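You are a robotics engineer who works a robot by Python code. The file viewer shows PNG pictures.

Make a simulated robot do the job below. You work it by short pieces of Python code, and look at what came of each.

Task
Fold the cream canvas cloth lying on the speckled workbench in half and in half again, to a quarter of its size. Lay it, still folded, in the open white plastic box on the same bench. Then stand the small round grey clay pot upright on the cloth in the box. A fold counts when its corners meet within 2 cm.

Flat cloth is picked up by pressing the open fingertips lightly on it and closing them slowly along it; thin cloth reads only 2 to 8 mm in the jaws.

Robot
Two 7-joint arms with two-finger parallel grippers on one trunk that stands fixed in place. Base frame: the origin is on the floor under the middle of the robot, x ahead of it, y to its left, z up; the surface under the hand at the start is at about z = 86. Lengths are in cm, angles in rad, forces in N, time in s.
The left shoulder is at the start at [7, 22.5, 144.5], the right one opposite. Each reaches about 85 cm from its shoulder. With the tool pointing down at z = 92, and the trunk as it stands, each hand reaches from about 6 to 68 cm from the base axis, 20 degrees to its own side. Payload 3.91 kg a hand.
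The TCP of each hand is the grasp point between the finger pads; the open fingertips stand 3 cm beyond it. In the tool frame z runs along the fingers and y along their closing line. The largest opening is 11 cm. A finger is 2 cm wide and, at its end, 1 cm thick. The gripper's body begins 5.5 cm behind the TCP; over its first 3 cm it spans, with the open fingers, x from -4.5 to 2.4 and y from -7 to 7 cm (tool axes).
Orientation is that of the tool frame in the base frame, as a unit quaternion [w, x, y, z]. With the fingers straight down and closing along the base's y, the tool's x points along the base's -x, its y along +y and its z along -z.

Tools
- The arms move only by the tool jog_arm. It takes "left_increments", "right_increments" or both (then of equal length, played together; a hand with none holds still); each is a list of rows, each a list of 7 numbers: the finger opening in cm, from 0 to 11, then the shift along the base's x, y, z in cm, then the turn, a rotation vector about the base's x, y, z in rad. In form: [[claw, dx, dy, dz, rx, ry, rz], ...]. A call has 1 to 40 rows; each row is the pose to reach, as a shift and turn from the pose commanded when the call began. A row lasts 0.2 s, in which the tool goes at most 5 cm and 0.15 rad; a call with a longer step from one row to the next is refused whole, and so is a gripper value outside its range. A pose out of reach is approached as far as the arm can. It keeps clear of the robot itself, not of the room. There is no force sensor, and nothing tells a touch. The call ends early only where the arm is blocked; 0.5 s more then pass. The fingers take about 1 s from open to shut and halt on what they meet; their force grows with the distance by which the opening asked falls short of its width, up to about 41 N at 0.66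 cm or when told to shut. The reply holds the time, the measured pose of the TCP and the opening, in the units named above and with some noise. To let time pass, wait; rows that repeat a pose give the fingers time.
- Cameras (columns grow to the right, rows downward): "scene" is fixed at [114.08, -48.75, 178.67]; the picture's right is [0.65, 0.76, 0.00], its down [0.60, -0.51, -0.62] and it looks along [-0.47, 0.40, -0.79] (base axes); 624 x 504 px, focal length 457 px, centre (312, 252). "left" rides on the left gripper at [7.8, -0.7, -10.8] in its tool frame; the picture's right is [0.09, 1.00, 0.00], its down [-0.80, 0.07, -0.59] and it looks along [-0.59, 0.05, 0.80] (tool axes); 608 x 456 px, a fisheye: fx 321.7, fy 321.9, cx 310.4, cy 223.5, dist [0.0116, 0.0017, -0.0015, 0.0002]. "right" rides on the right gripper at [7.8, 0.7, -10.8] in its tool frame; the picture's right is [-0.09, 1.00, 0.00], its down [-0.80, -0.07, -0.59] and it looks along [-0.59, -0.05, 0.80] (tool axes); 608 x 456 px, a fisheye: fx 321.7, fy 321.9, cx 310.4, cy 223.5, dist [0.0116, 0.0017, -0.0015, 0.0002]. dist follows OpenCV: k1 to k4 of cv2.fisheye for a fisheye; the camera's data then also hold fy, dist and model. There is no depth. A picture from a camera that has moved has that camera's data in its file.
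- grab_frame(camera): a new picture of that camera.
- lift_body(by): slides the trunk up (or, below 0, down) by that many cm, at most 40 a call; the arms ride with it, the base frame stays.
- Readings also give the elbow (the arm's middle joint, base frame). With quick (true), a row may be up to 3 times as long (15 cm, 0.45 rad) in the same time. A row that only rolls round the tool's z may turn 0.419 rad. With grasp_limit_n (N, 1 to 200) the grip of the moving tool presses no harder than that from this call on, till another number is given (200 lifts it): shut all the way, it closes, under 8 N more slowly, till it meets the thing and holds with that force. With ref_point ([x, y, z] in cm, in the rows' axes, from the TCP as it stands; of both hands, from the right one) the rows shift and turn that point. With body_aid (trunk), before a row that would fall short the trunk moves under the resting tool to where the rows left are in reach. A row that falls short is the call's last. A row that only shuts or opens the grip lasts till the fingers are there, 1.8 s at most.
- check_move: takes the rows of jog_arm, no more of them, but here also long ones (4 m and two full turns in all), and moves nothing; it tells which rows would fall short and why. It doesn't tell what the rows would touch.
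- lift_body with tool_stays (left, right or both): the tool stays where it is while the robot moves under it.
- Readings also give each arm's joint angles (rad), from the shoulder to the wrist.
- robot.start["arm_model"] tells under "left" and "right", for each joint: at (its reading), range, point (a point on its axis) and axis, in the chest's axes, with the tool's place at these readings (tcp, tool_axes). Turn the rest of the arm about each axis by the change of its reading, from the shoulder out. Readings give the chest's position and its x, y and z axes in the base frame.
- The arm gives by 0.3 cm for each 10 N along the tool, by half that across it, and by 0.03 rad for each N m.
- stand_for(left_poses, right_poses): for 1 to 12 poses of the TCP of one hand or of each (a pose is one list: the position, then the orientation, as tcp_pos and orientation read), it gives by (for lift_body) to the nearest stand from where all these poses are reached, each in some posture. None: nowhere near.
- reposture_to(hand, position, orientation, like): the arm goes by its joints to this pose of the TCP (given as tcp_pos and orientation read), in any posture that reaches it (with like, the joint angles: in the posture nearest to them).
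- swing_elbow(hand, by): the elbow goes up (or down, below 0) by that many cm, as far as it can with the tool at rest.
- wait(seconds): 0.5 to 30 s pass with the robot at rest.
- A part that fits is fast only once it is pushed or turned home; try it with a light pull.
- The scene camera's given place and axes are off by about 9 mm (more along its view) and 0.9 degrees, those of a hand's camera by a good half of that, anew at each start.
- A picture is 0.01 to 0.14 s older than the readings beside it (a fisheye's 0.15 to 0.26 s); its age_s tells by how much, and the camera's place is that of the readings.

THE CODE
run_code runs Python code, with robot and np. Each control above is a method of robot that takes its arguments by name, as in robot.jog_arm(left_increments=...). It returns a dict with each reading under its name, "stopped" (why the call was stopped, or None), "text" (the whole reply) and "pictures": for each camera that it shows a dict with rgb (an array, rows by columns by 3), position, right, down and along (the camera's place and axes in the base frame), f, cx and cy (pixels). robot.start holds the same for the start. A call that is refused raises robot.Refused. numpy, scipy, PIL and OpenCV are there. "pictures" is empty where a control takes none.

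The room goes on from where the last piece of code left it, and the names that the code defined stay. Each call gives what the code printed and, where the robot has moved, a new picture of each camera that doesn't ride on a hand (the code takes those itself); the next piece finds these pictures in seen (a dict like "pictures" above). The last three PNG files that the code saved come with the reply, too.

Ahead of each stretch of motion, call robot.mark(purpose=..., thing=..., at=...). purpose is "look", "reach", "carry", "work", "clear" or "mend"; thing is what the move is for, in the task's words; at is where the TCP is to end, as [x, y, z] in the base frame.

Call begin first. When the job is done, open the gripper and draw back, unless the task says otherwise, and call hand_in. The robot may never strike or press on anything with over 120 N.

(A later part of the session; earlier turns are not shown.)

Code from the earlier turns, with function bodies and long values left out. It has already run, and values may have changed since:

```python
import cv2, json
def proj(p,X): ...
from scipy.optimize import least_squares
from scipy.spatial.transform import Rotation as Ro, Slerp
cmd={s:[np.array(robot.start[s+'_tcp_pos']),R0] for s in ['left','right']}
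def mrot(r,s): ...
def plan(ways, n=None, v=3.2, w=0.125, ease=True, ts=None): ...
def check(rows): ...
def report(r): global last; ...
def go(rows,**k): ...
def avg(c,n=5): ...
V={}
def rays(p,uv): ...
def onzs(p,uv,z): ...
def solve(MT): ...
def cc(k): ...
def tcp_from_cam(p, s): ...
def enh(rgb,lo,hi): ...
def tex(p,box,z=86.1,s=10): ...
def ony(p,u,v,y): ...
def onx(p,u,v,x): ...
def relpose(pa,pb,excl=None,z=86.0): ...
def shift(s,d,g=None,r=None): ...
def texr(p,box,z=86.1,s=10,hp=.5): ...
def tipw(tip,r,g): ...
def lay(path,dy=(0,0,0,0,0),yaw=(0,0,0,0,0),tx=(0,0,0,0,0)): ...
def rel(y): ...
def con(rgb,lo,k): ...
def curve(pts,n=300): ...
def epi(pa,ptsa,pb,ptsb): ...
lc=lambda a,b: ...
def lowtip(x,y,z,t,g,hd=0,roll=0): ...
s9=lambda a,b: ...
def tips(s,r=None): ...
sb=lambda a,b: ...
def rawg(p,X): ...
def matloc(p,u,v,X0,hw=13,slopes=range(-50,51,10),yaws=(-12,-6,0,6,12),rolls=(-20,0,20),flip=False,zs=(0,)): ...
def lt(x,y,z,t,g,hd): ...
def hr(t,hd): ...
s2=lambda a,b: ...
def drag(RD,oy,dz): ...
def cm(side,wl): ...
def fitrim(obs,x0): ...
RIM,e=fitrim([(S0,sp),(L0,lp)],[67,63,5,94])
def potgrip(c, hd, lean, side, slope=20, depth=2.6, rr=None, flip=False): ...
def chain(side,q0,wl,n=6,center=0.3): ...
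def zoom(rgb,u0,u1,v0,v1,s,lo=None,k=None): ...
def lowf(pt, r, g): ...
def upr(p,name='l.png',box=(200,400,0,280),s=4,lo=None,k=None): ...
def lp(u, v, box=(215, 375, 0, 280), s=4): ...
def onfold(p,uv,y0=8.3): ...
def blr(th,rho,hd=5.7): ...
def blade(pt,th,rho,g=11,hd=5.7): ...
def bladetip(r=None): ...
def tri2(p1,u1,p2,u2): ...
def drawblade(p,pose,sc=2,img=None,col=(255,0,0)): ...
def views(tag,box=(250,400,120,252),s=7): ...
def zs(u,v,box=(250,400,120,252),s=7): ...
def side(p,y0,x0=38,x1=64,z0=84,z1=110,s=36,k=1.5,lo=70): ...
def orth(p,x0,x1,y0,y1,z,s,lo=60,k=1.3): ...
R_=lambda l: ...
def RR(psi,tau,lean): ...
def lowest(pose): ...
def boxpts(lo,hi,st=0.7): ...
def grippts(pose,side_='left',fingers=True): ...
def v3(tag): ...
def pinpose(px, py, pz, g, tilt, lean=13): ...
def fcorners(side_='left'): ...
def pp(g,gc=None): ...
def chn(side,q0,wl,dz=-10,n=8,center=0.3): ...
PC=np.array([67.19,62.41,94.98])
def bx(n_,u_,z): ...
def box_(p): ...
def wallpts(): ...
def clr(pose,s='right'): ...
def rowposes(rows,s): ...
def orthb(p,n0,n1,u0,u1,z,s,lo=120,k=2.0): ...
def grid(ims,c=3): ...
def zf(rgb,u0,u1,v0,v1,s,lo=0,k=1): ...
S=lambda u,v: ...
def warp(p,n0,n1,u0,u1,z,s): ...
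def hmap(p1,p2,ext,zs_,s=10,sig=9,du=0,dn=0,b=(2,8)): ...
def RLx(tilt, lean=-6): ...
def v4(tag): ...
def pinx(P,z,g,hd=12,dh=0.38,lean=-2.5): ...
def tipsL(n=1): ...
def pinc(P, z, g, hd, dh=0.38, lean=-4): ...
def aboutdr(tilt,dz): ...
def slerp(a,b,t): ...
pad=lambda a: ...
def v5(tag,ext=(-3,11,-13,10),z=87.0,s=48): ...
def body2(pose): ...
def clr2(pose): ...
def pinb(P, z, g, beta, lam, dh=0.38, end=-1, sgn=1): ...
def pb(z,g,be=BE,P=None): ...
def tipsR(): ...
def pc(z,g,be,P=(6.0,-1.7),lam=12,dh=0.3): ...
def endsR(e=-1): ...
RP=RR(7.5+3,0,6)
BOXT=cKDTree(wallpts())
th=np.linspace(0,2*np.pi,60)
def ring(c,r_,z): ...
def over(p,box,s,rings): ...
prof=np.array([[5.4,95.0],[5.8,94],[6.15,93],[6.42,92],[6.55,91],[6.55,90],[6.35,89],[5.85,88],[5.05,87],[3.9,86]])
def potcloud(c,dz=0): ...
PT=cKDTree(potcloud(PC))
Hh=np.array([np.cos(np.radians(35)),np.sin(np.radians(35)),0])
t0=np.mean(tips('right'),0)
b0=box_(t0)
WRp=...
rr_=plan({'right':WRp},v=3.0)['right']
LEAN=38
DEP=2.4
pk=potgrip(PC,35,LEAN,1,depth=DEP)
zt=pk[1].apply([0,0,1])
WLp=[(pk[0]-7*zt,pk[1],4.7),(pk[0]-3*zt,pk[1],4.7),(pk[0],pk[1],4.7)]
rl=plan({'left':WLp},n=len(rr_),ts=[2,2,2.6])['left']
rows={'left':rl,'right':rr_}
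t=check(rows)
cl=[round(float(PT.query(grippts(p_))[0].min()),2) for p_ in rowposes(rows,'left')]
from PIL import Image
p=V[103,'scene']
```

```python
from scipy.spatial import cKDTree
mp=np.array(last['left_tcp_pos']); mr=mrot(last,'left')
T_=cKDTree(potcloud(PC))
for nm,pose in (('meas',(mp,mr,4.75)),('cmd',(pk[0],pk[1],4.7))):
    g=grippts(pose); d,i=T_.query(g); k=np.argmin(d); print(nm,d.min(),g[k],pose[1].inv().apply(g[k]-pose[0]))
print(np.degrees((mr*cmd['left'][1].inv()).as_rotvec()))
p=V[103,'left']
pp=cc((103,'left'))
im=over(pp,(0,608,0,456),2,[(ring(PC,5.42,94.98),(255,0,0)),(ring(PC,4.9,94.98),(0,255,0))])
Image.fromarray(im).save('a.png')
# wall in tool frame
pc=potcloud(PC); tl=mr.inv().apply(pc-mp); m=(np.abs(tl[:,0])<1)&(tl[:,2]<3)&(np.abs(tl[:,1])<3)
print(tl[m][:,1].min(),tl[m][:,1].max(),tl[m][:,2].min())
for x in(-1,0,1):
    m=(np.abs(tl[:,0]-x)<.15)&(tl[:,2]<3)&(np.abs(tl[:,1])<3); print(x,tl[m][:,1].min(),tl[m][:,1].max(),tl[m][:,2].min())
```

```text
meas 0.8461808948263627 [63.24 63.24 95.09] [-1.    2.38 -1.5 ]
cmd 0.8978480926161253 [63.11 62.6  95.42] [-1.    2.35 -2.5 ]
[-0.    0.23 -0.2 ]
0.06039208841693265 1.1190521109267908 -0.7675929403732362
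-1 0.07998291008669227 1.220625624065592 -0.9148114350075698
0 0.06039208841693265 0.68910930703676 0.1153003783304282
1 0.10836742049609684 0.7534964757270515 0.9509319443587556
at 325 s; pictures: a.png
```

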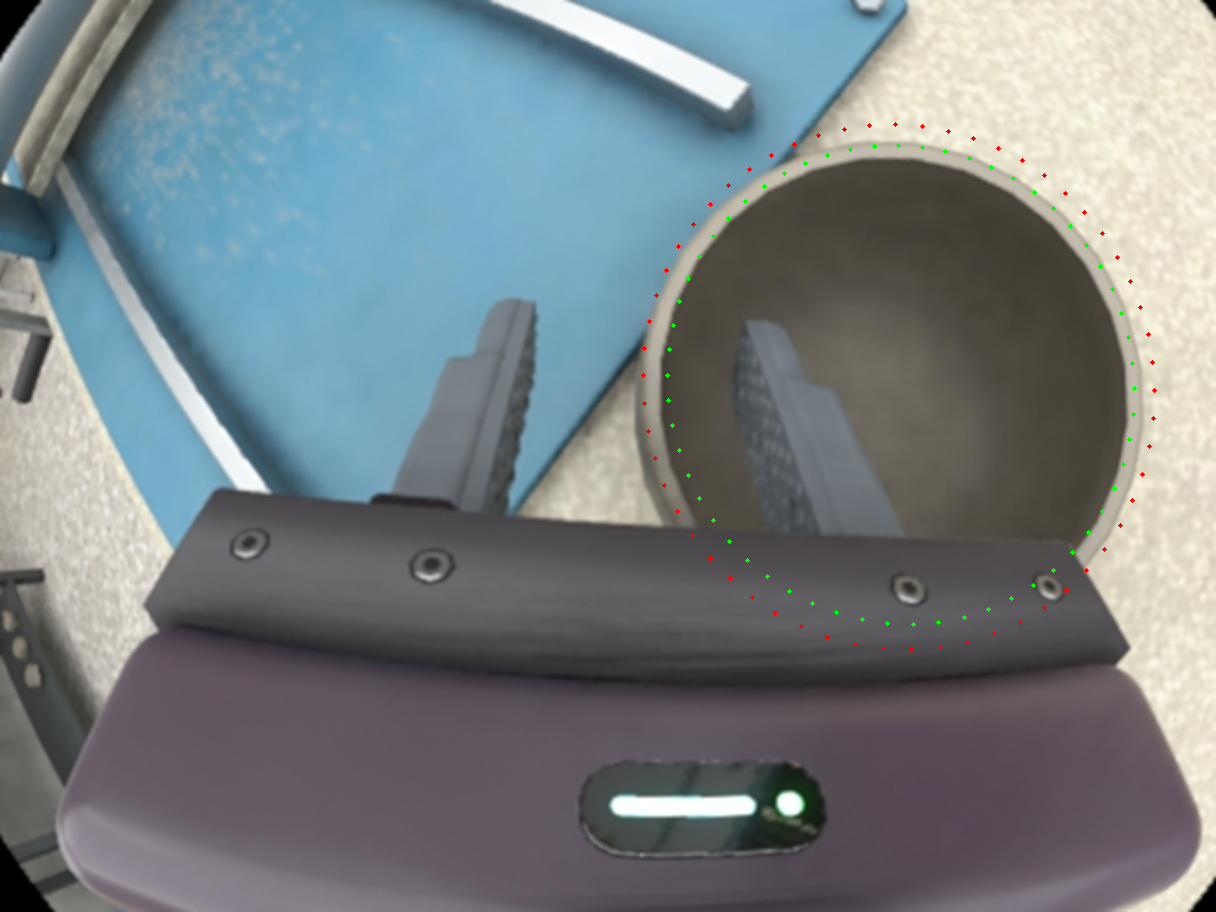

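```python
d=np.array([0.22,-0.09,-0.45])+0.12*pk[1].as_matrix()[:,1]
tl=mr.inv().apply(pc-(mp+d))
for x in(-1,0,1):
    m=(np.abs(tl[:,0]-x)<.15)&(tl[:,2]<3)&(np.abs(tl[:,1])<3); print(x,tl[m][:,1].min(),tl[m][:,1].max(),tl[m][:,2].min())
rows={'left':np.array([[3.8,*(d*.6),0,0,0],[2.8,*d,0,0,0],[0,*d,0,0,0]])}
t=check(rows)
if 'every row' in t:
    robot.mark(purpose='reach',thing='small round grey clay pot',at=list(cmd['left'][0]+d))
    r=go(rows,grasp_limit_n=32)
    V[104,'left']=avg('left',4)
    Image.fromarray(V[104,'left']['rgb']).resize((1216,912),Image.LANCZOS).save('a.png')
```

```text
-1 -0.3662145029990764 0.8682467811821165 -1.4204051643706057
0 -0.4016116804731629 0.2766163110132171 -0.3894509233182085
1 -0.3634108778465468 0.2985473780506666 0.4584509083216746
3 rows: every row is in reach
t 326.5 stopped None chest [0.44, -0.23, 133.81]
left pos [63.65, 65.63, 94.97] err [-0.11 -0.31  0.51] roterr(deg) [-0.86 -0.52 -0.53] open 1.96 q [1.323, 0.71, -2.142, 0.443, -0.613, -0.077, -1.038] el [29.7, 40.66, 127.08]
right pos [51.82, -49.32, 109.26] err [-0.23 -0.41 -0.07] roterr(deg) [-0.01  0.02  0.05] open 6.82 q [1.895, 1.353, -1.948, 1.421, -1.206, 0.225, -1.576] el [15.01, -51.52, 135.95]
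at 327 s; pictures: scene, a.png
```

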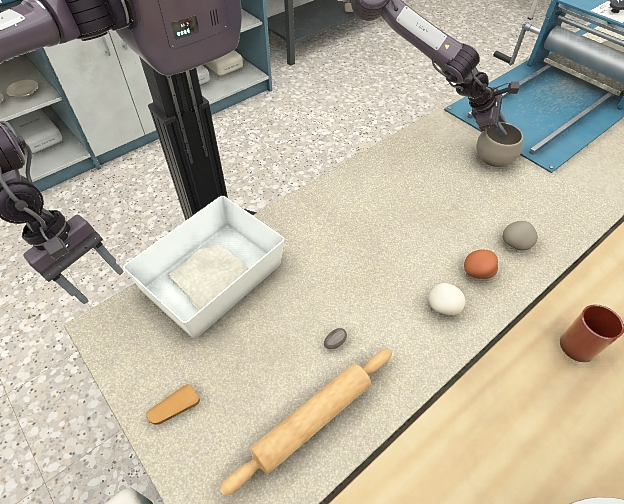

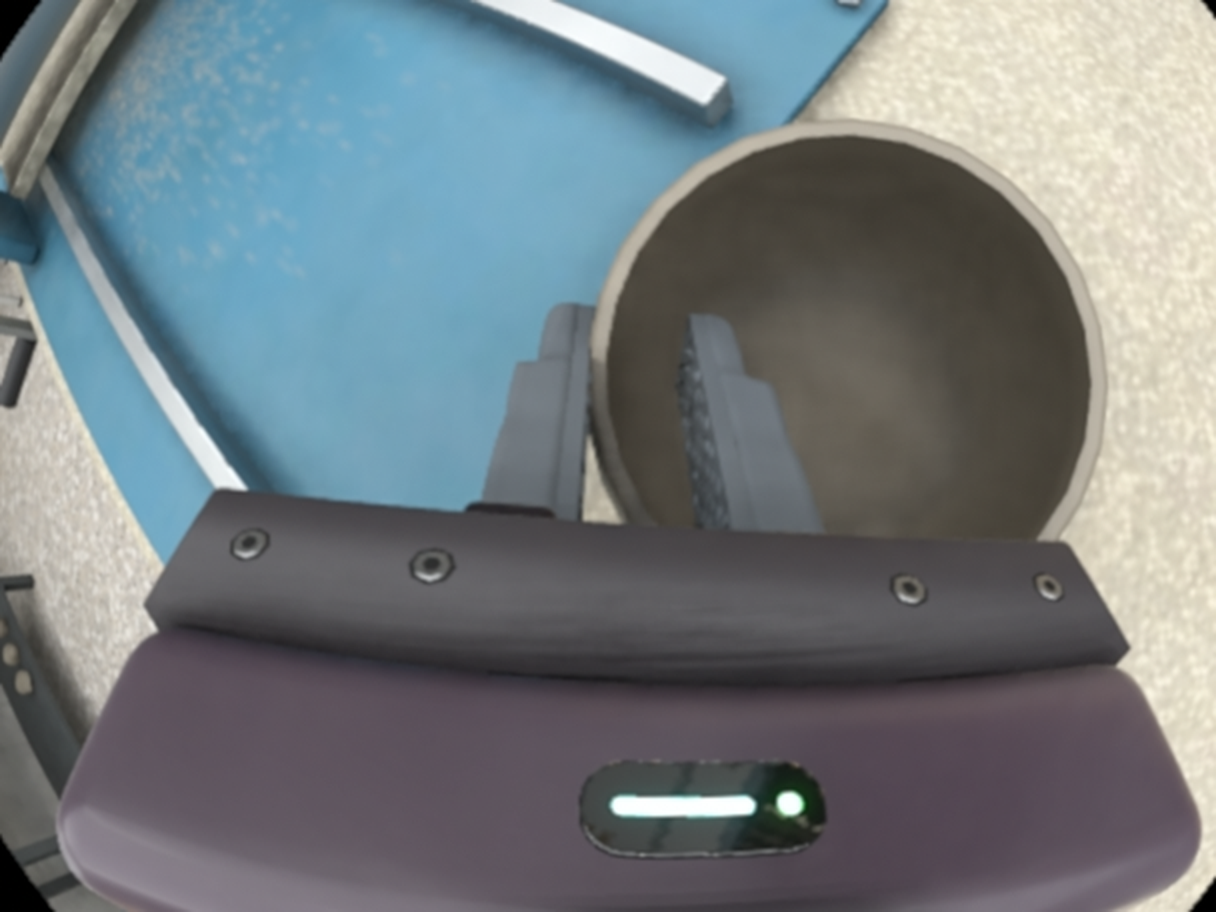

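```python
r2=robot.grab_frame(camera='left'); print(r2['text'])
V[105,'left']=avg('left',4); V[105,'scene']=avg('scene',6)
a=zf(V[103,'scene']['rgb'],450,550,85,185,7); b=zf(V[105,'scene']['rgb'],450,550,85,185,7)
Image.fromarray(np.hstack([a,b])).save('b.png')
pp=cc((105,'left'))
im=over(pp,(220,580,40,300),4,[(ring(PC,5.42,94.98),(255,0,0)),(ring(PC,4.9,94.98),(0,255,0))])
Image.fromarray(im).save('a.png')
```

```text
taken
at 327 s; pictures: b.png, a.png
```

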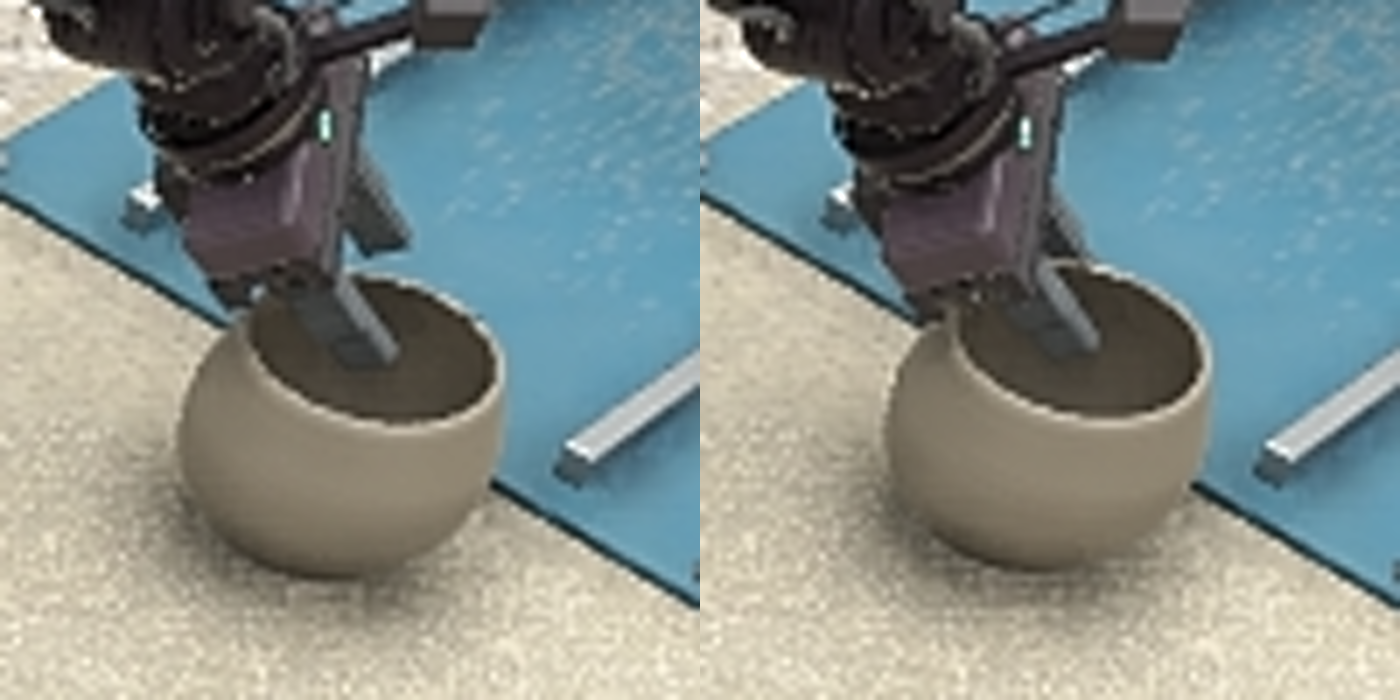

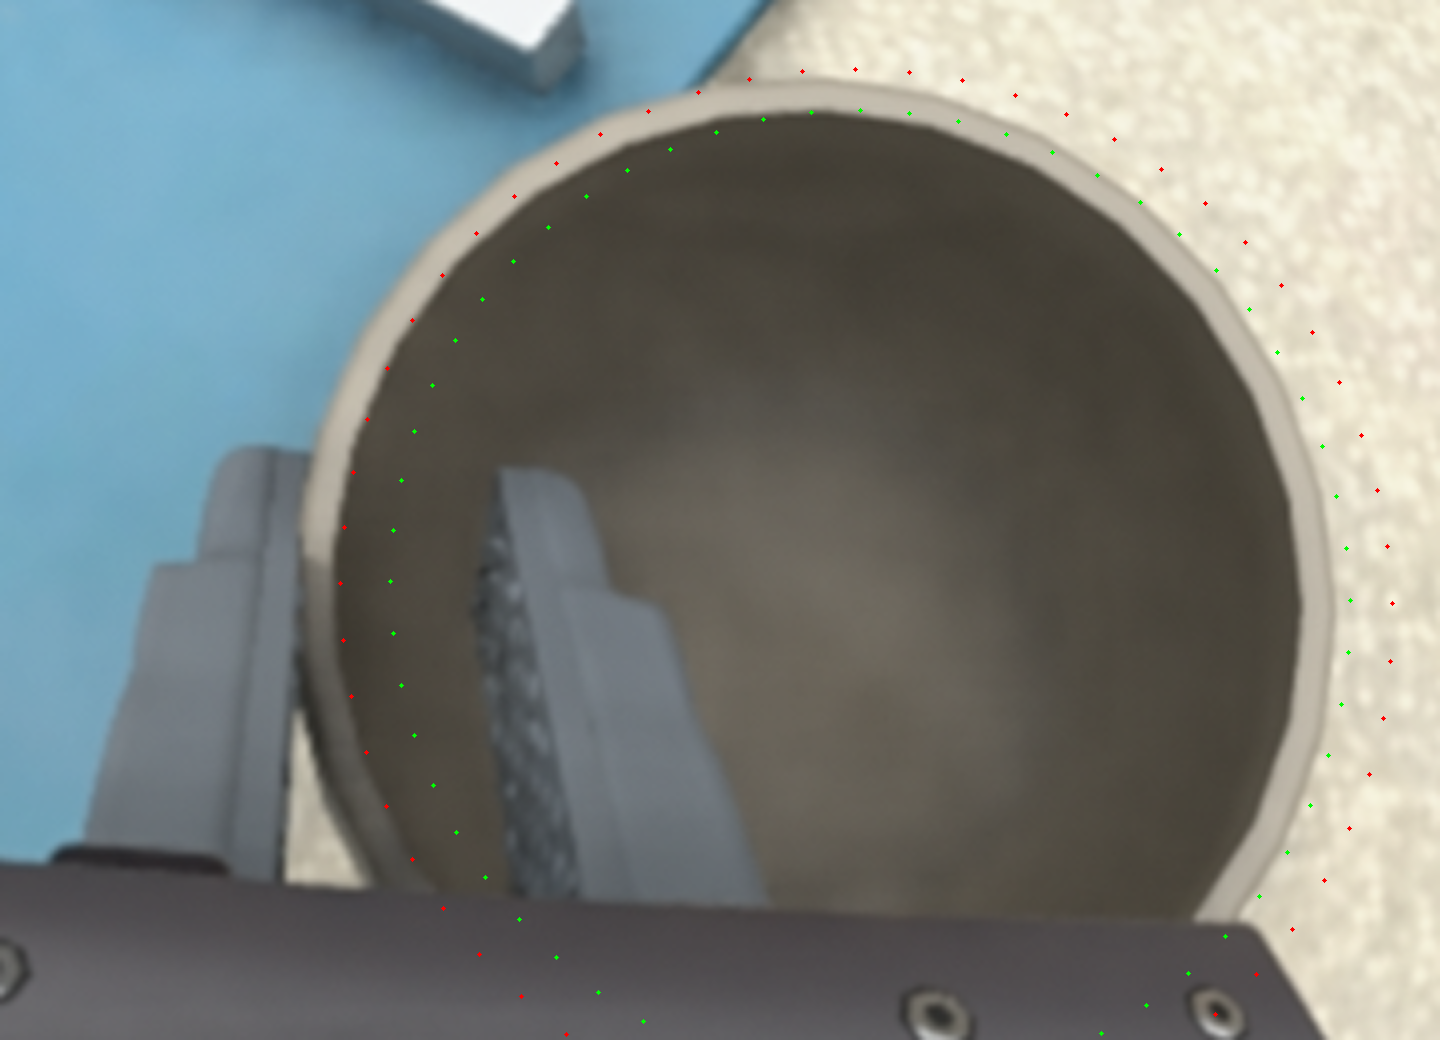

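```python
r=robot.wait(seconds=0.5); report(r)
V[106,'left']=avg('left',5); V[106,'scene']=avg('scene',8)
from scipy.ndimage import map_coordinates, gaussian_filter
def rimpts(p,c0,r0,r1,angs):
    g=gaussian_filter(p['rgb'].astype(float).mean(2),.6); out=[]
    for a in np.radians(angs):
        rr_=np.arange(r0,r1,.2); u=c0[0]+rr_*np.cos(a); v=c0[1]+rr_*np.sin(a)
        s=map_coordinates(g,[v,u],order=1); dd=np.gradient(s); k=np.argmax(dd); out.append((u[k],v[k]))
    return np.array(out)
def fitcirc(p,pts,r_,x0,fixtilt=False):
    def circ(x,n=720):
        t=np.linspace(0,2*np.pi,n); return x[:3]+Ro.from_rotvec([x[3],x[4],0]).apply(np.stack([r_*np.cos(t),r_*np.sin(t),0*t],1))
    def f(x):
        q=np.array(proj(p,circ(x))); T=cKDTree(q); d,i=T.query(pts); i=np.clip(i,1,len(q)-2)
        tt=q[i+1]-q[i-1]; tt/=np.linalg.norm(tt,axis=1)[:,None]; e=pts-q[i]
        return np.r_[e[:,0]*tt[:,1]-e[:,1]*tt[:,0], (1000 if fixtilt else 1)*x[3:5]]
    s=least_squares(f,x0,diff_step=None,x_scale=[1,1,1,.1,.1]); return s.x,np.std(s.fun)
p3=cc((103,'left')); p6=cc((106,'left'))
pts3=rimpts(p3,(446,195),105,127,np.arange(150,400,5)); pts6=rimpts(p6,(424,187),110,130,np.arange(150,400,5))
for r_ in(4.7,4.8,4.9):
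    print(r_,fitcirc(p3,pts3,r_,np.r_[PC,0,0],True),fitcirc(p3,pts3,r_,np.r_[PC,0,0]),fitcirc(p6,pts6,r_,np.r_[PC,0,0]),sep='\n  ')
im=zf(V[106,'left']['rgb'],220,580,40,300,4).copy()
for q_ in pts6: cv2.circle(im,(int((q_[0]+.5-220)*4),int((q_[1]+.5-40)*4)),2,(255,0,0),-1)
Image.fromarray(im).save('a.png')
```

```text
t 327.0 stopped None chest [0.44, -0.22, 133.8]
left pos [63.65, 65.65, 94.96] err [-0.11 -0.29  0.5 ] roterr(deg) [-0.99 -0.44 -0.53] open 1.95 q [1.323, 0.71, -2.142, 0.443, -0.611, -0.073, -1.04] el [29.7, 40.66, 127.08]
right pos [51.84, -49.31, 109.24] err [-0.21 -0.4  -0.09] roterr(deg) [-0.01  0.02  0.05] open 6.82 q [1.895, 1.353, -1.95, 1.421, -1.206, 0.227, -1.576] el [15.01, -51.52, 135.95]
4.7
  (array([66.76, 62.38, 95.47, -0.  ,  0.  ]), np.float64(0.24856511302097214))
  (array([66.76, 62.39, 95.47, -0.  ,  0.  ]), np.float64(0.24840036699129067))
  (array([66.7 , 62.51, 95.68,  0.13, -0.04]), np.float64(1.1907721379933978))
4.8
  (array([66.81, 62.38, 95.21, -0.  ,  0.  ]), np.float64(0.24856511302072057))
  (array([66.81, 62.38, 95.21, -0.  ,  0.  ]), np.float64(0.24840036699130474))
  (array([66.74, 62.51, 95.43,  0.13, -0.04]), np.float64(1.1907721379979053))
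4.9
  (array([66.86, 62.37, 94.95, -0.  ,  0.  ]), np.float64(0.24856511302109457))
  (array([66.86, 62.37, 94.95, -0.  ,  0.  ]), np.float64(0.24840036699130683))
  (array([66.79, 62.51, 95.18,  0.13, -0.04]), np.float64(1.1907721379972316))
at 327 s; pictures: scene, a.png
```

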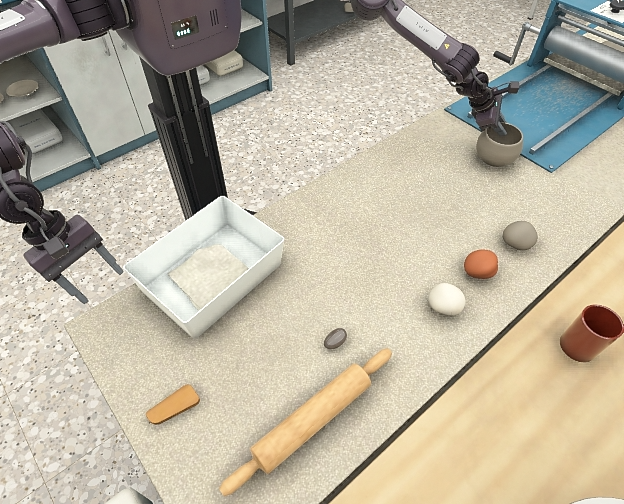

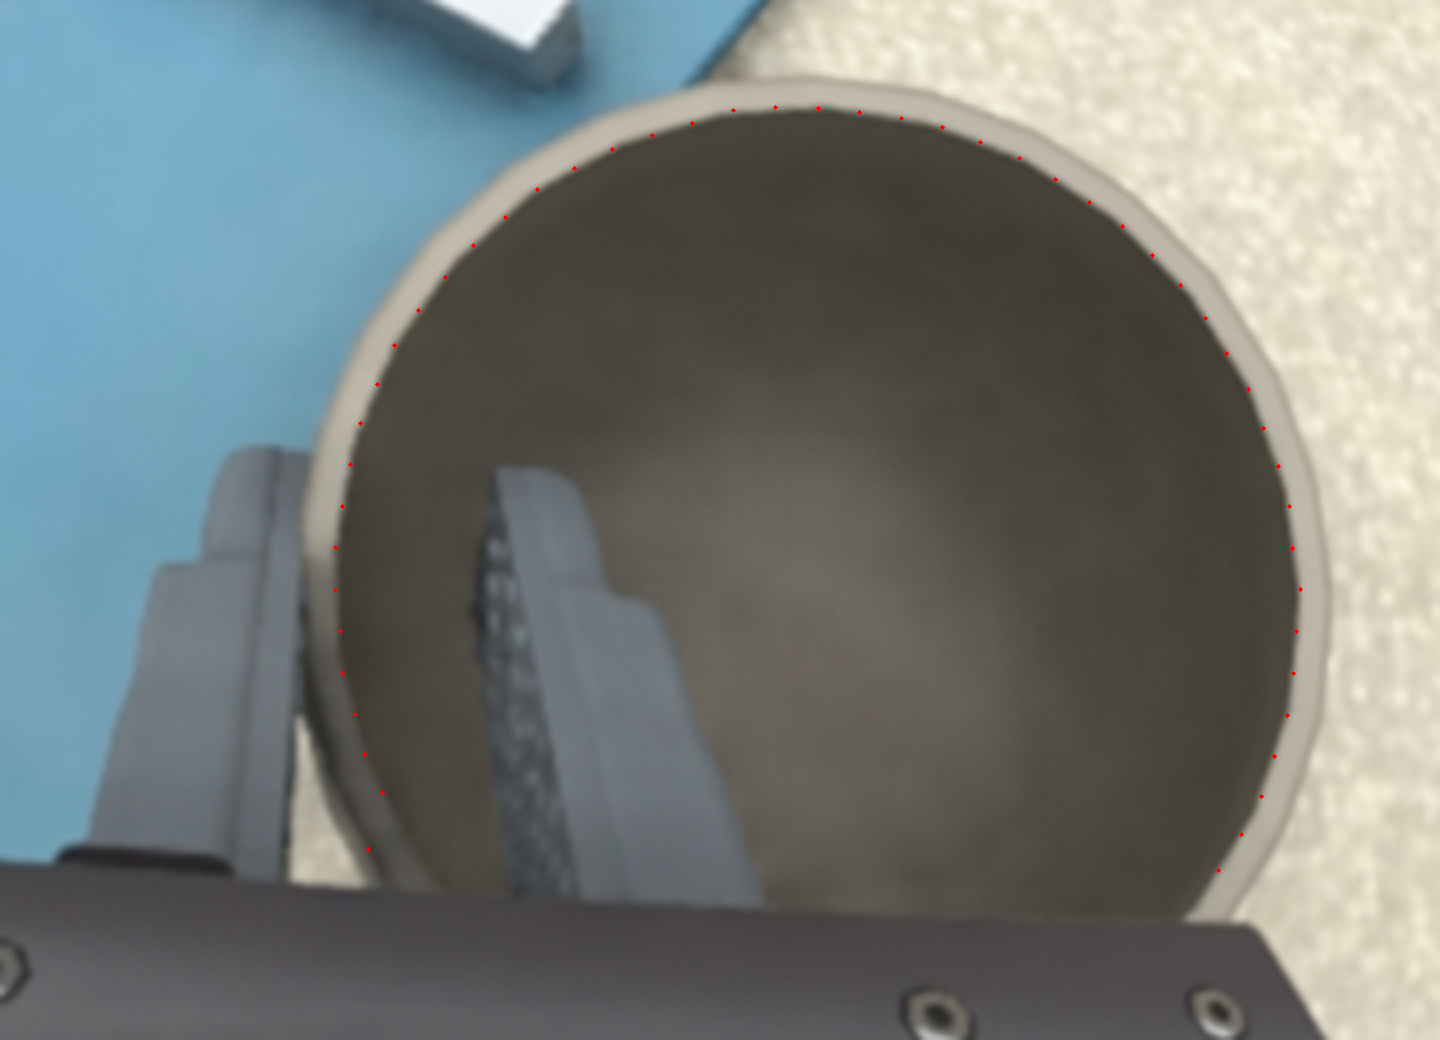

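```python
pts6=rimpts(p6,(424,187),110,130,np.arange(158,398,4))
x6,sd=fitcirc(p6,pts6,4.9,np.r_[PC,0,0]); print(x6,sd,np.degrees(x6[3:]))
x3,sd=fitcirc(p3,pts3,4.9,np.r_[PC,0,0]); print(x3,sd)
mp=np.array(last['left_tcp_pos']); mr=mrot(last,'left'); g_=1.95
Rp=Ro.from_rotvec([x6[3],x6[4],0])
for sgn,nm in((-1,'outer'),(1,'inner')):
    for x in(-1,0,1):
        o=[]
        for z in(3,2,1,0,-1,-2,-3):
            q=Rp.inv().apply(mp+mr.apply([x,sgn*g_/2,z])-x6[:3]); o.append('(%.2f,%5.2f)'%(np.hypot(*q[:2]),q[2]))
        print(nm,x,*o)
s3=cc((103,'scene')); s6=cc((106,'scene'))
def circ(x,r_,dz=0): return x[:3]+Ro.from_rotvec([x[3],x[4],0]).apply(np.stack([r_*np.cos(th),r_*np.sin(th),dz+0*th],1))
a=over(s3,(465,535,110,180),10,[(circ(x3,5.1),(255,0,0))]); b=over(s6,(465,535,110,180),10,[(circ(x6,5.1),(255,0,0))])
Image.fromarray(np.hstack([a,b])).save('b.png')
im=V[106,'left']['rgb'].astype(float); im=np.clip((im-35)*3.2,0,255).astype(np.uint8)
im3=V[103,'left']['rgb'].astype(float); im3=np.clip((im3-35)*3.2,0,255).astype(np.uint8)
Image.fromarray(np.hstack([zf(im3,300,590,50,290,3),zf(im,280,570,50,290,3)])).save('a.png')
```

```text
[66.71 62.69 95.11  0.05 -0.09] 1.5172197568350108 [ 2.95 -5.13]
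[66.86 62.37 94.95 -0.    0.  ] 0.24840036699130683
outer -1 (6.08,-2.62) (5.85,-1.81) (5.67,-1.01) (5.55,-0.20) (5.49, 0.60) (5.50, 1.41) (5.57, 2.21)
outer 0 (5.93,-2.12) (5.62,-1.32) (5.36,-0.51) (5.16, 0.29) (5.02, 1.10) (4.94, 1.90) (4.94, 2.71)
outer 1 (5.90,-1.63) (5.52,-0.82) (5.18,-0.02) (4.89, 0.79) (4.66, 1.59) (4.49, 2.39) (4.39, 3.20)
inner -1 (4.25,-3.26) (4.04,-2.45) (3.91,-1.65) (3.87,-0.85) (3.92,-0.04) (4.05, 0.76) (4.27, 1.57)
inner 0 (4.10,-2.77) (3.78,-1.96) (3.53,-1.16) (3.37,-0.35) (3.31, 0.45) (3.36, 1.26) (3.50, 2.06)
inner 1 (4.14,-2.27) (3.72,-1.47) (3.35,-0.66) (3.05, 0.14) (2.85, 0.95) (2.76, 1.75) (2.80, 2.55)
at 327 s; pictures: b.png, a.png
```

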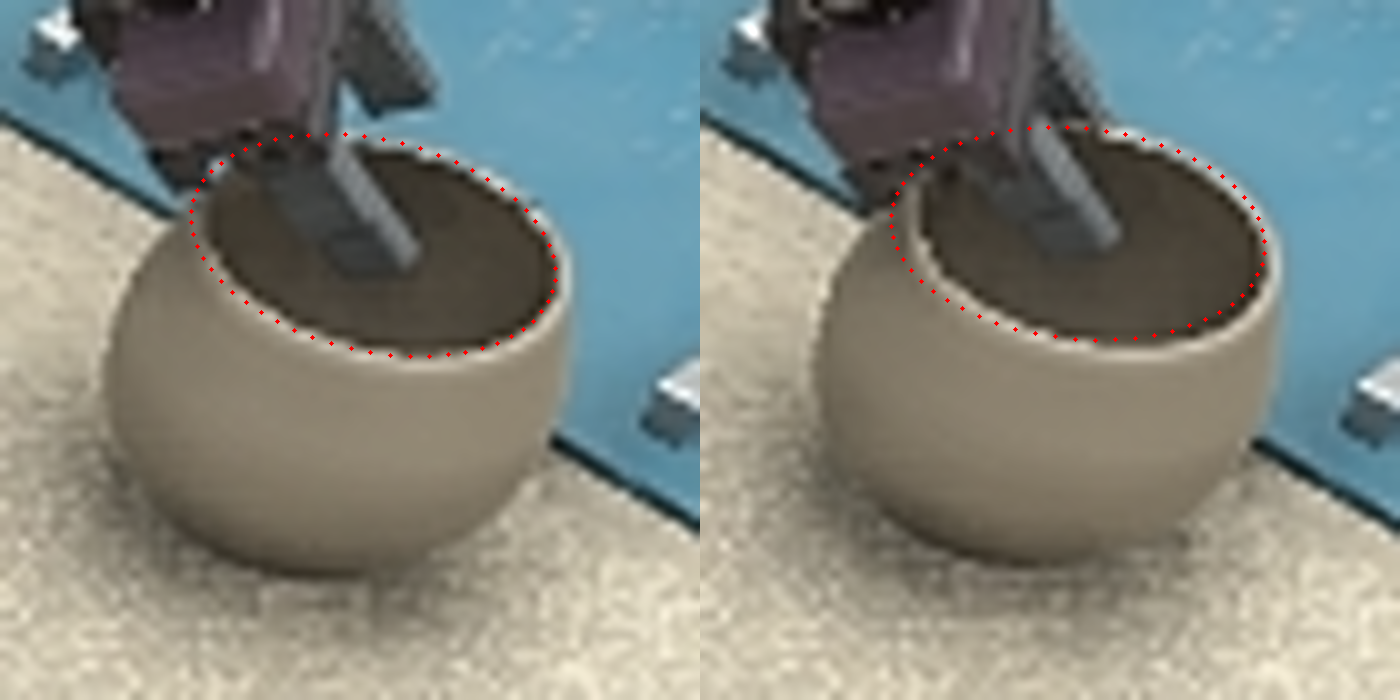

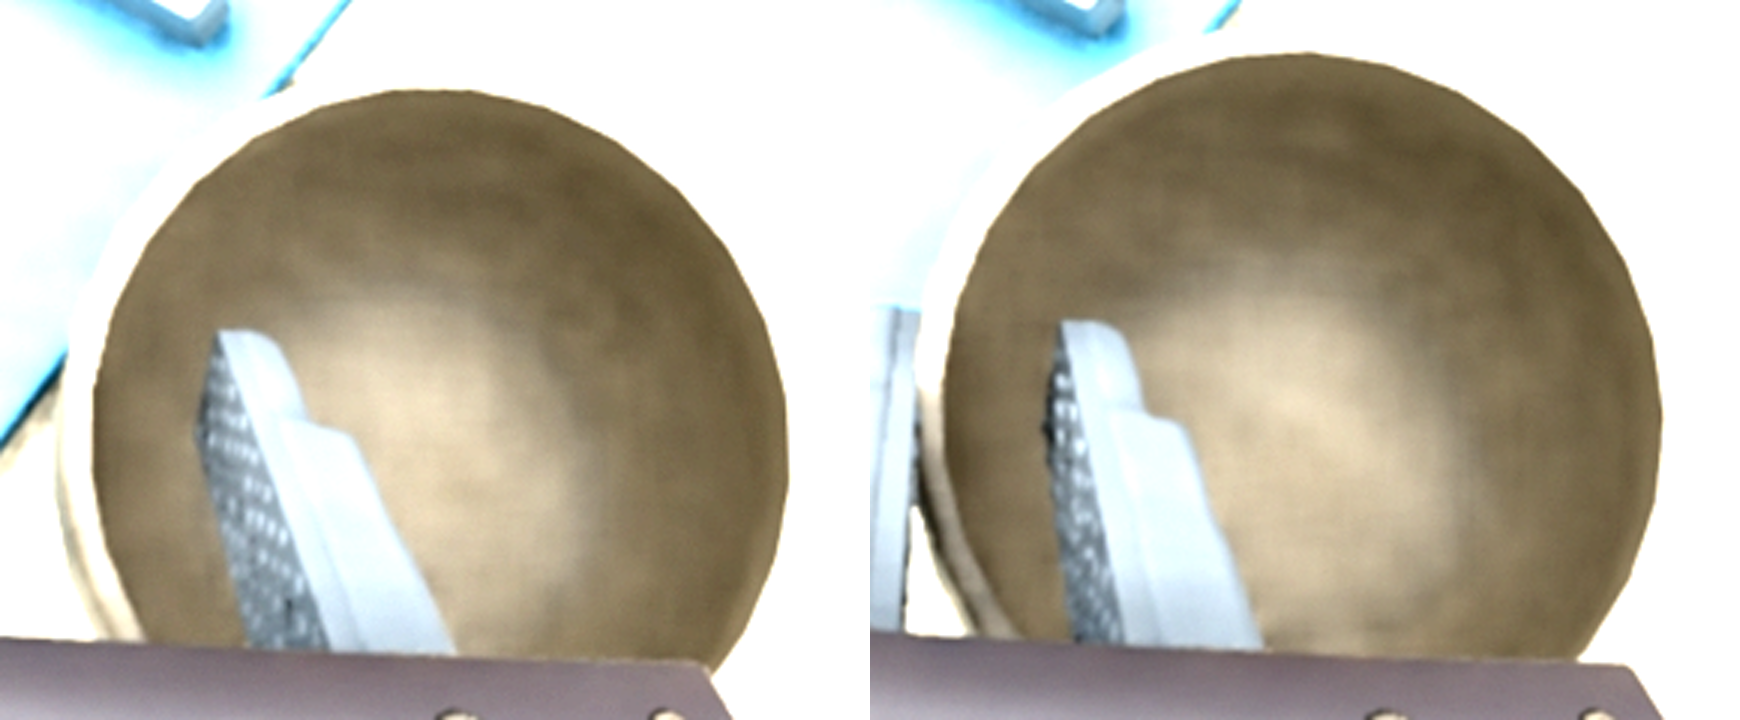

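```python
def resid(p,pts,x,r_):
    t=np.linspace(0,2*np.pi,721); C=x[:3]+Ro.from_rotvec([x[3],x[4],0]).apply(np.stack([r_*np.cos(t),r_*np.sin(t),0*t],1))
    q=np.array(proj(p,C)); d,i=cKDTree(q).query(pts); i=np.clip(i,1,len(q)-2)
    tt=q[i+1]-q[i-1]; tt/=np.linalg.norm(tt,axis=1)[:,None]; e=pts-q[i]
    return e[:,0]*tt[:,1]-e[:,1]*tt[:,0]
def fitc(obs,x0,r_=4.9):
    s=least_squares(lambda x:np.concatenate([resid(p,pts,x,r_) for p,pts in obs]),x0,x_scale=[1,1,1,.1,.1],loss='cauchy',f_scale=.5); return s.x,np.median(np.abs(s.fun))
def edgeon(p,x,r_,w,angs,sg=.4):
    # dark->bright edge along the outward normal of the projected circle
    g=gaussian_filter(p['rgb'].astype(float).mean(2),sg); t=np.radians(angs); out=[]
    f=lambda rr_:np.array(proj(p,x[:3]+Ro.from_rotvec([x[3],x[4],0]).apply(np.stack([rr_*np.cos(t),rr_*np.sin(t),0*t],1))))
    q=f(r_); n=f(r_+.1)-q; n/=np.linalg.norm(n,axis=1)[:,None]; ss=np.arange(-w,w,.05)
    for a,b in zip(q,n):
        s=map_coordinates(g,[a[1]+ss*b[1],a[0]+ss*b[0]],order=3); dd=np.gradient(s); k=np.argmax(dd)
        if 0<k<len(ss)-1 and dd[k]>.5: out.append(a+ss[k]*b)
    return np.array(out)
x6,sd=fitc([(p6,pts6)],np.r_[PC,0,0]); print(x6,sd,np.degrees(x6[3:]))
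q3=edgeon(s3,x3,4.9,3.5,np.arange(-140,100,8)); q6=edgeon(s6,x6,4.9,3.5,np.arange(-140,100,8))
xs3,sd=fitc([(s3,q3)],x3); print('scene before',xs3,sd,np.degrees(xs3[3:]))
xs6,sd=fitc([(s6,q6)],x6); print('scene now',xs6,sd,np.degrees(xs6[3:]))
Rp=Ro.from_rotvec([x6[3],x6[4],0])
for sgn,nm in((-1,'outer'),(1,'inner')):
    for x in(-1,0,1):
        o=[]
        for z in(3,2,1,0,-1,-2,-3):
            q=Rp.inv().apply(mp+mr.apply([x,sgn*g_/2,z])-x6[:3]); o.append('(%.2f,%5.2f)'%(np.hypot(*q[:2]),q[2]))
        print(nm,x,*o)
pc=potcloud([0,0,0],-95); pw=x6[:3]+Rp.apply(pc); print('lowest',pw[np.argmin(pw[:,2])])
Image.fromarray(np.hstack([zf(V[103,'left']['rgb'],300,420,140,270,7),zf(V[106,'left']['rgb'],270,390,140,270,7)])).save('a.png')
```

```text
[67.01 62.78 95.09  0.01  0.02] 0.19706050149872223 [0.54 1.18]
scene before [67.46 61.62 95.54 -0.01  0.  ] 0.08488846783516317 [-0.72  0.27]
scene now [66.69 63.95 94.28  0.02  0.01] 0.10318296557304954 [1.04 0.33]
outer -1 (6.10,-2.76) (5.90,-2.01) (5.77,-1.27) (5.71,-0.52) (5.74, 0.22) (5.83, 0.97) (6.00, 1.71)
outer 0 (5.96,-2.17) (5.67,-1.42) (5.46,-0.68) (5.31, 0.07) (5.25, 0.82) (5.28, 1.56) (5.39, 2.31)
outer 1 (5.92,-1.57) (5.55,-0.83) (5.25,-0.08) (5.01, 0.66) (4.86, 1.41) (4.80, 2.15) (4.82, 2.90)
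inner -1 (4.24,-3.36) (4.06,-2.61) (3.98,-1.86) (4.01,-1.12) (4.15,-0.37) (4.39, 0.37) (4.71, 1.12)
inner 0 (4.12,-2.76) (3.82,-2.02) (3.61,-1.27) (3.52,-0.53) (3.56, 0.22) (3.72, 0.96) (3.98, 1.71)
inner 1 (4.15,-2.17) (3.73,-1.42) (3.40,-0.68) (3.16, 0.07) (3.06, 0.81) (3.11, 1.56) (3.29, 2.30)
lowest [70.33 61.16 86.01]
at 327 s; pictures: a.png
```

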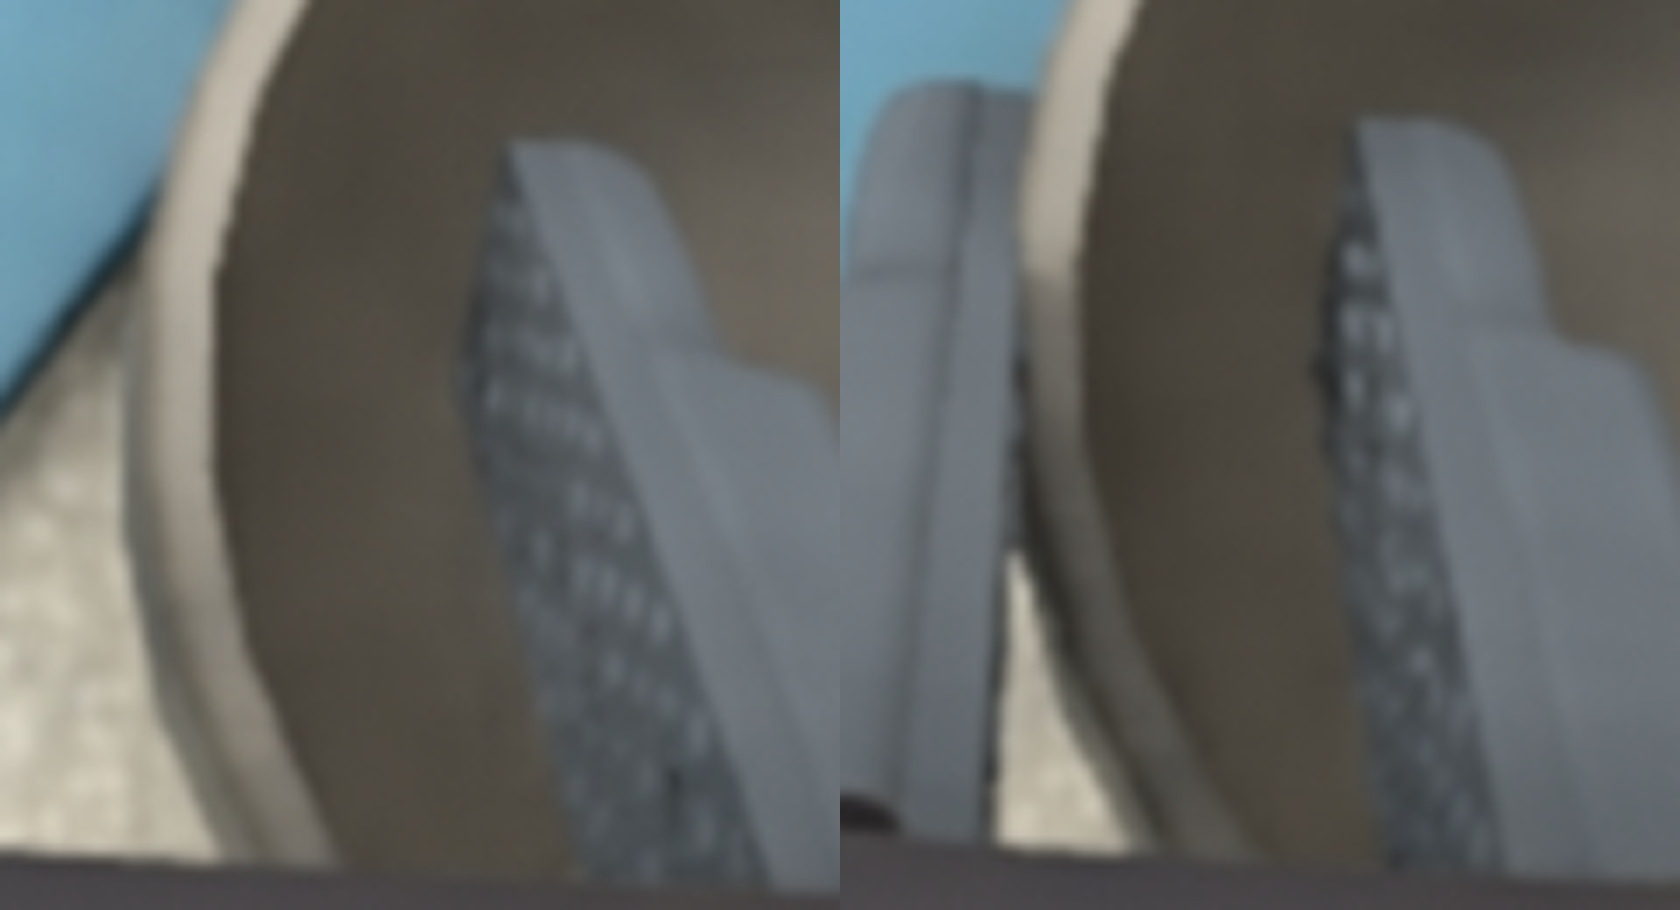

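```python
ks=[k for k in V if k[1]=='left' and isinstance(k[0],int) and k[0]>=99]; 
for k in ks: print(k,V[k]['position'],proj(cc(k),np.array([x3[:3]])))
ims=[]
for k in ks[:4]:
    p=cc(k); c=np.array(proj(p,np.array([x3[:3]])))[0]; R_=int(7*322/np.linalg.norm(p['position']-x3[:3]))
    x0,y0=int(c[0]-R_),int(c[1]-R_); im=cv2.getRectSubPix(p['rgb'],(2*R_,2*R_),(float(c[0]),float(c[1]))).astype(float)
    ims.append(cv2.resize(np.clip((im-35)*2.8,0,255).astype(np.uint8),(600,600),interpolation=cv2.INTER_CUBIC))
while len(ims)<4: ims.append(ims[0]*0)
Image.fromarray(np.vstack([np.hstack(ims[:2]),np.hstack(ims[2:])])).save('a.png')
im=zf(V[106,'left']['rgb'],230,430,130,290,6).copy()
for sgn in(-1,1):
    for x in(-1,1):
        for q_ in proj(p6,np.array([mp+mr.apply([x,sgn*g_/2,z]) for z in np.arange(3,-3.1,-.5)])): cv2.circle(im,(int((q_[0]+.5-230)*6),int((q_[1]+.5-130)*6)),3,(255,0,0) if x<0 else (0,255,0),-1)
Image.fromarray(im).save('b.png')
```

```text
(101, 'left') [ 59.91  55.18 116.81] [[385.13 102.62]]
(102, 'left') [ 65.04  62.73 108.  ] [[451.26 193.02]]
(103, 'left') [ 65.04  62.73 108.  ] [[451.26 193.02]]
(104, 'left') [ 65.15  62.46 107.66] [[437.84 189.73]]
(105, 'left') [ 65.15  62.46 107.66] [[437.84 189.73]]
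(106, 'left') [ 65.23  62.4  107.79] [[433.79 190.54]]
at 327 s; pictures: a.png, b.png
```

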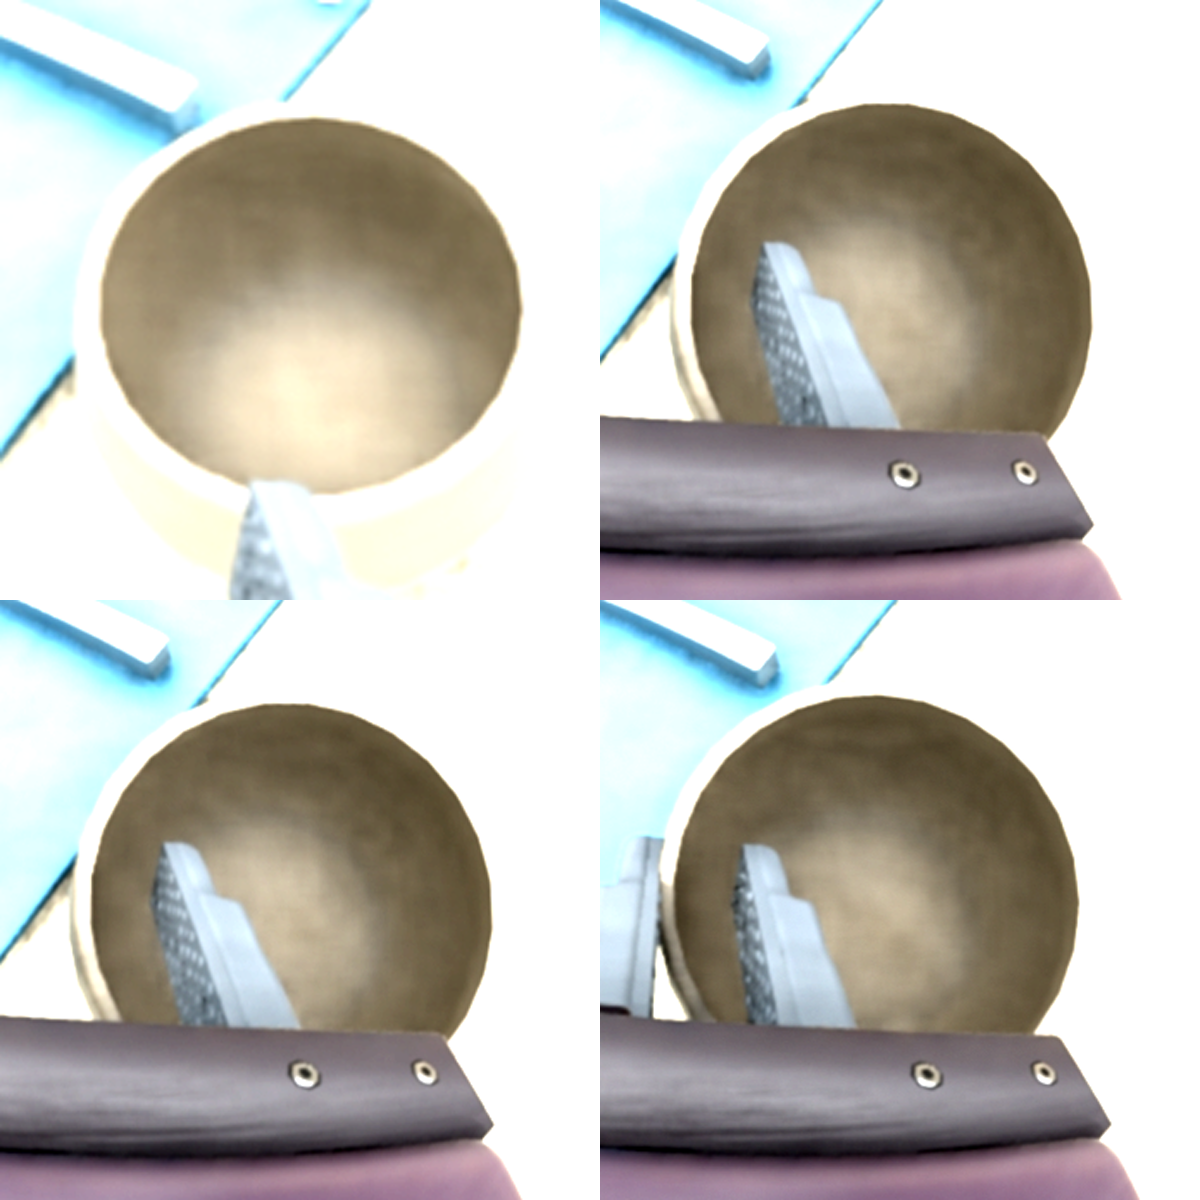

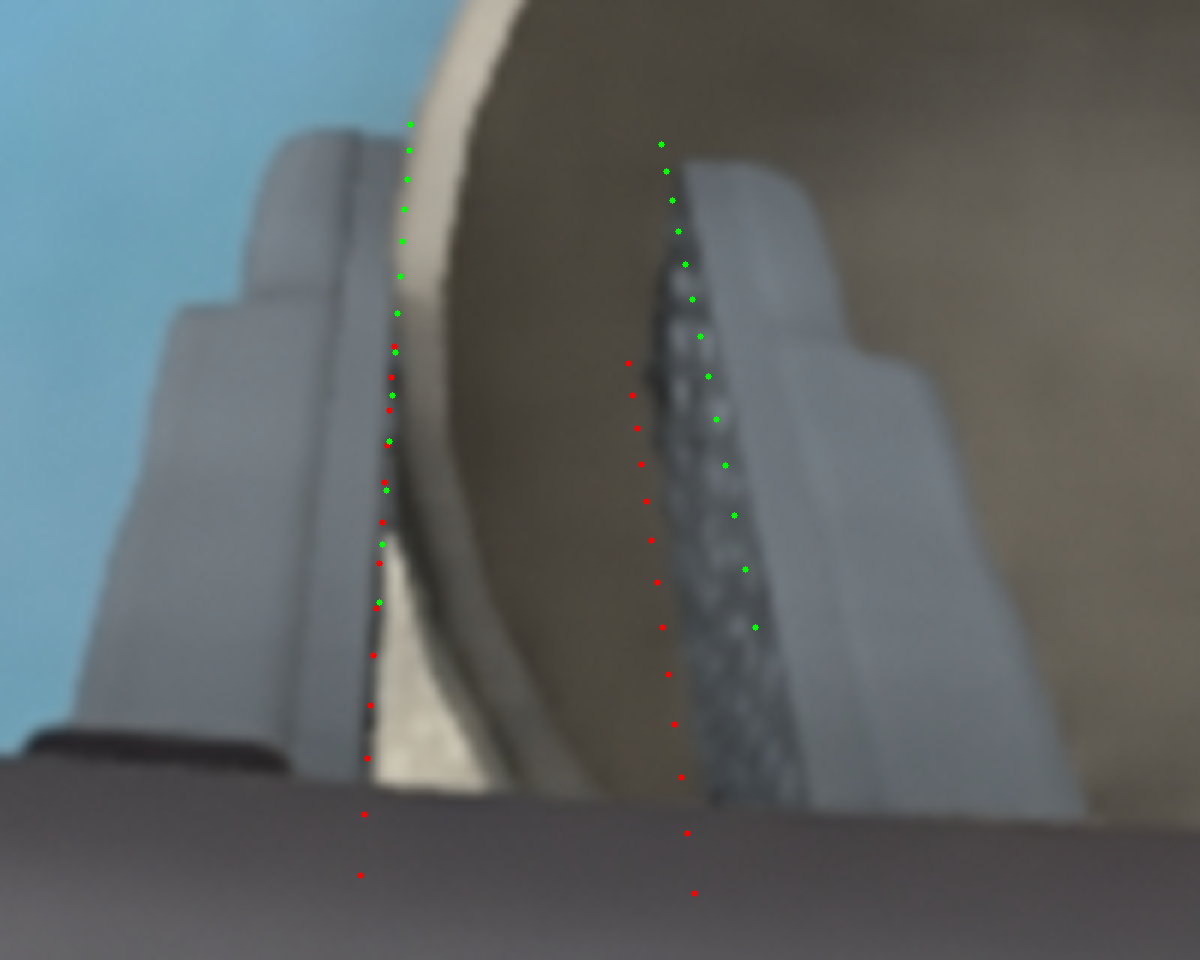

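```python
p1=cc((101,'left')); p2=cc((102,'left'))
pts1=edgeon(p1,x3,4.9,6,np.arange(-100,150,5),.6); x1,sd=fitc([(p1,pts1)],x3); print(x1,sd)
def unw(p,x,rfun,dep,ang,hp=True):
    D,A=np.meshgrid(dep,np.radians(ang),indexing='ij'); R_=rfun(D)
    P_=x[:3]+Ro.from_rotvec([x[3],x[4],0]).apply(np.stack([R_*np.cos(A),R_*np.sin(A),-D],-1).reshape(-1,3))
    q=np.array(proj(p,P_)); g=np.log(p['rgb'].astype(float).mean(2))
    return map_coordinates(g,[q[:,1],q[:,0]],order=3).reshape(D.shape)
ang=np.arange(-20,110,1.); 
for d0 in(1.5,2.5,3.5,4.5,5.5):
    dep=np.arange(d0-.8,d0+.8,.08); o=[]
    for r0 in np.arange(3.4,6.5,.2):
        sl=(r0-4.9)/d0*.6
        a=unw(p1,x1,lambda D:r0+sl*(D-d0),dep,ang); b=(unw(p3,x3,lambda D:r0+sl*(D-d0),dep,ang)+unw(p2,x3,lambda D:r0+sl*(D-d0),dep,ang))/2
        f=lambda a:(lambda h_:(h_-h_.mean(1,keepdims=True)-h_.mean(0,keepdims=True)+h_.mean()))(gaussian_filter(a,1.2)-gaussian_filter(a,6))
        a,b=f(a),f(b); o.append('%.1f:%5.2f'%(r0,np.corrcoef(a.ravel(),b.ravel())[0,1]))
    print(d0,*o)
def hpim(p,x):
    c=np.array(proj(p,np.array([x[:3]])))[0]; R_=int(5.6*322/np.linalg.norm(p['position']-x[:3]))
    g=np.log(cv2.getRectSubPix(p['rgb'],(2*R_,2*R_),(float(c[0]),float(c[1]))).astype(float).mean(2)); g=cv2.resize(g,(700,700),interpolation=cv2.INTER_CUBIC)
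    g=np.minimum(g,np.log(125)); return np.clip(128+(gaussian_filter(g,3)-gaussian_filter(g,20))*3000,0,255).astype(np.uint8)
Image.fromarray(np.hstack([hpim(p1,x1),hpim(p3,x3)])).save('a.png')
```

```text
[66.98 62.35 94.99 -0.   -0.  ] 0.9326517598357057
code201:6: RuntimeWarning: divide by zero encountered in log
  q=np.array(proj(p,P_)); g=np.log(p['rgb'].astype(float).mean(2))
1.5 3.4:  nan 3.6:  nan 3.8:  nan 4.0:  nan 4.2:  nan 4.4:  nan 4.6:  nan 4.8:  nan 5.0:  nan 5.2:  nan 5.4:  nan 5.6:  nan 5.8:  nan 6.0:  nan 6.2:  nan 6.4:  nan
2.5 3.4:  nan 3.6:  nan 3.8:  nan 4.0:  nan 4.2:  nan 4.4:  nan 4.6:  nan 4.8:  nan 5.0:  nan 5.2:  nan 5.4:  nan 5.6:  nan 5.8:  nan 6.0:  nan 6.2:  nan 6.4:  nan
3.5 3.4:  nan 3.6:  nan 3.8:  nan 4.0:  nan 4.2:  nan 4.4:  nan 4.6:  nan 4.8:  nan 5.0:  nan 5.2:  nan 5.4:  nan 5.6:  nan 5.8:  nan 6.0:  nan 6.2:  nan 6.4:  nan
4.5 3.4:  nan 3.6:  nan 3.8:  nan 4.0:  nan 4.2:  nan 4.4:  nan 4.6:  nan 4.8:  nan 5.0:  nan 5.2:  nan 5.4:  nan 5.6:  nan 5.8:  nan 6.0:  nan 6.2:  nan 6.4:  nan
5.5 3.4:  nan 3.6:  nan 3.8:  nan 4.0:  nan 4.2:  nan 4.4:  nan 4.6:  nan 4.8:  nan 5.0:  nan 5.2:  nan 5.4:  nan 5.6:  nan 5.8:  nan 6.0:  nan 6.2:  nan 6.4:  nan
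at 327 s; pictures: a.png
```

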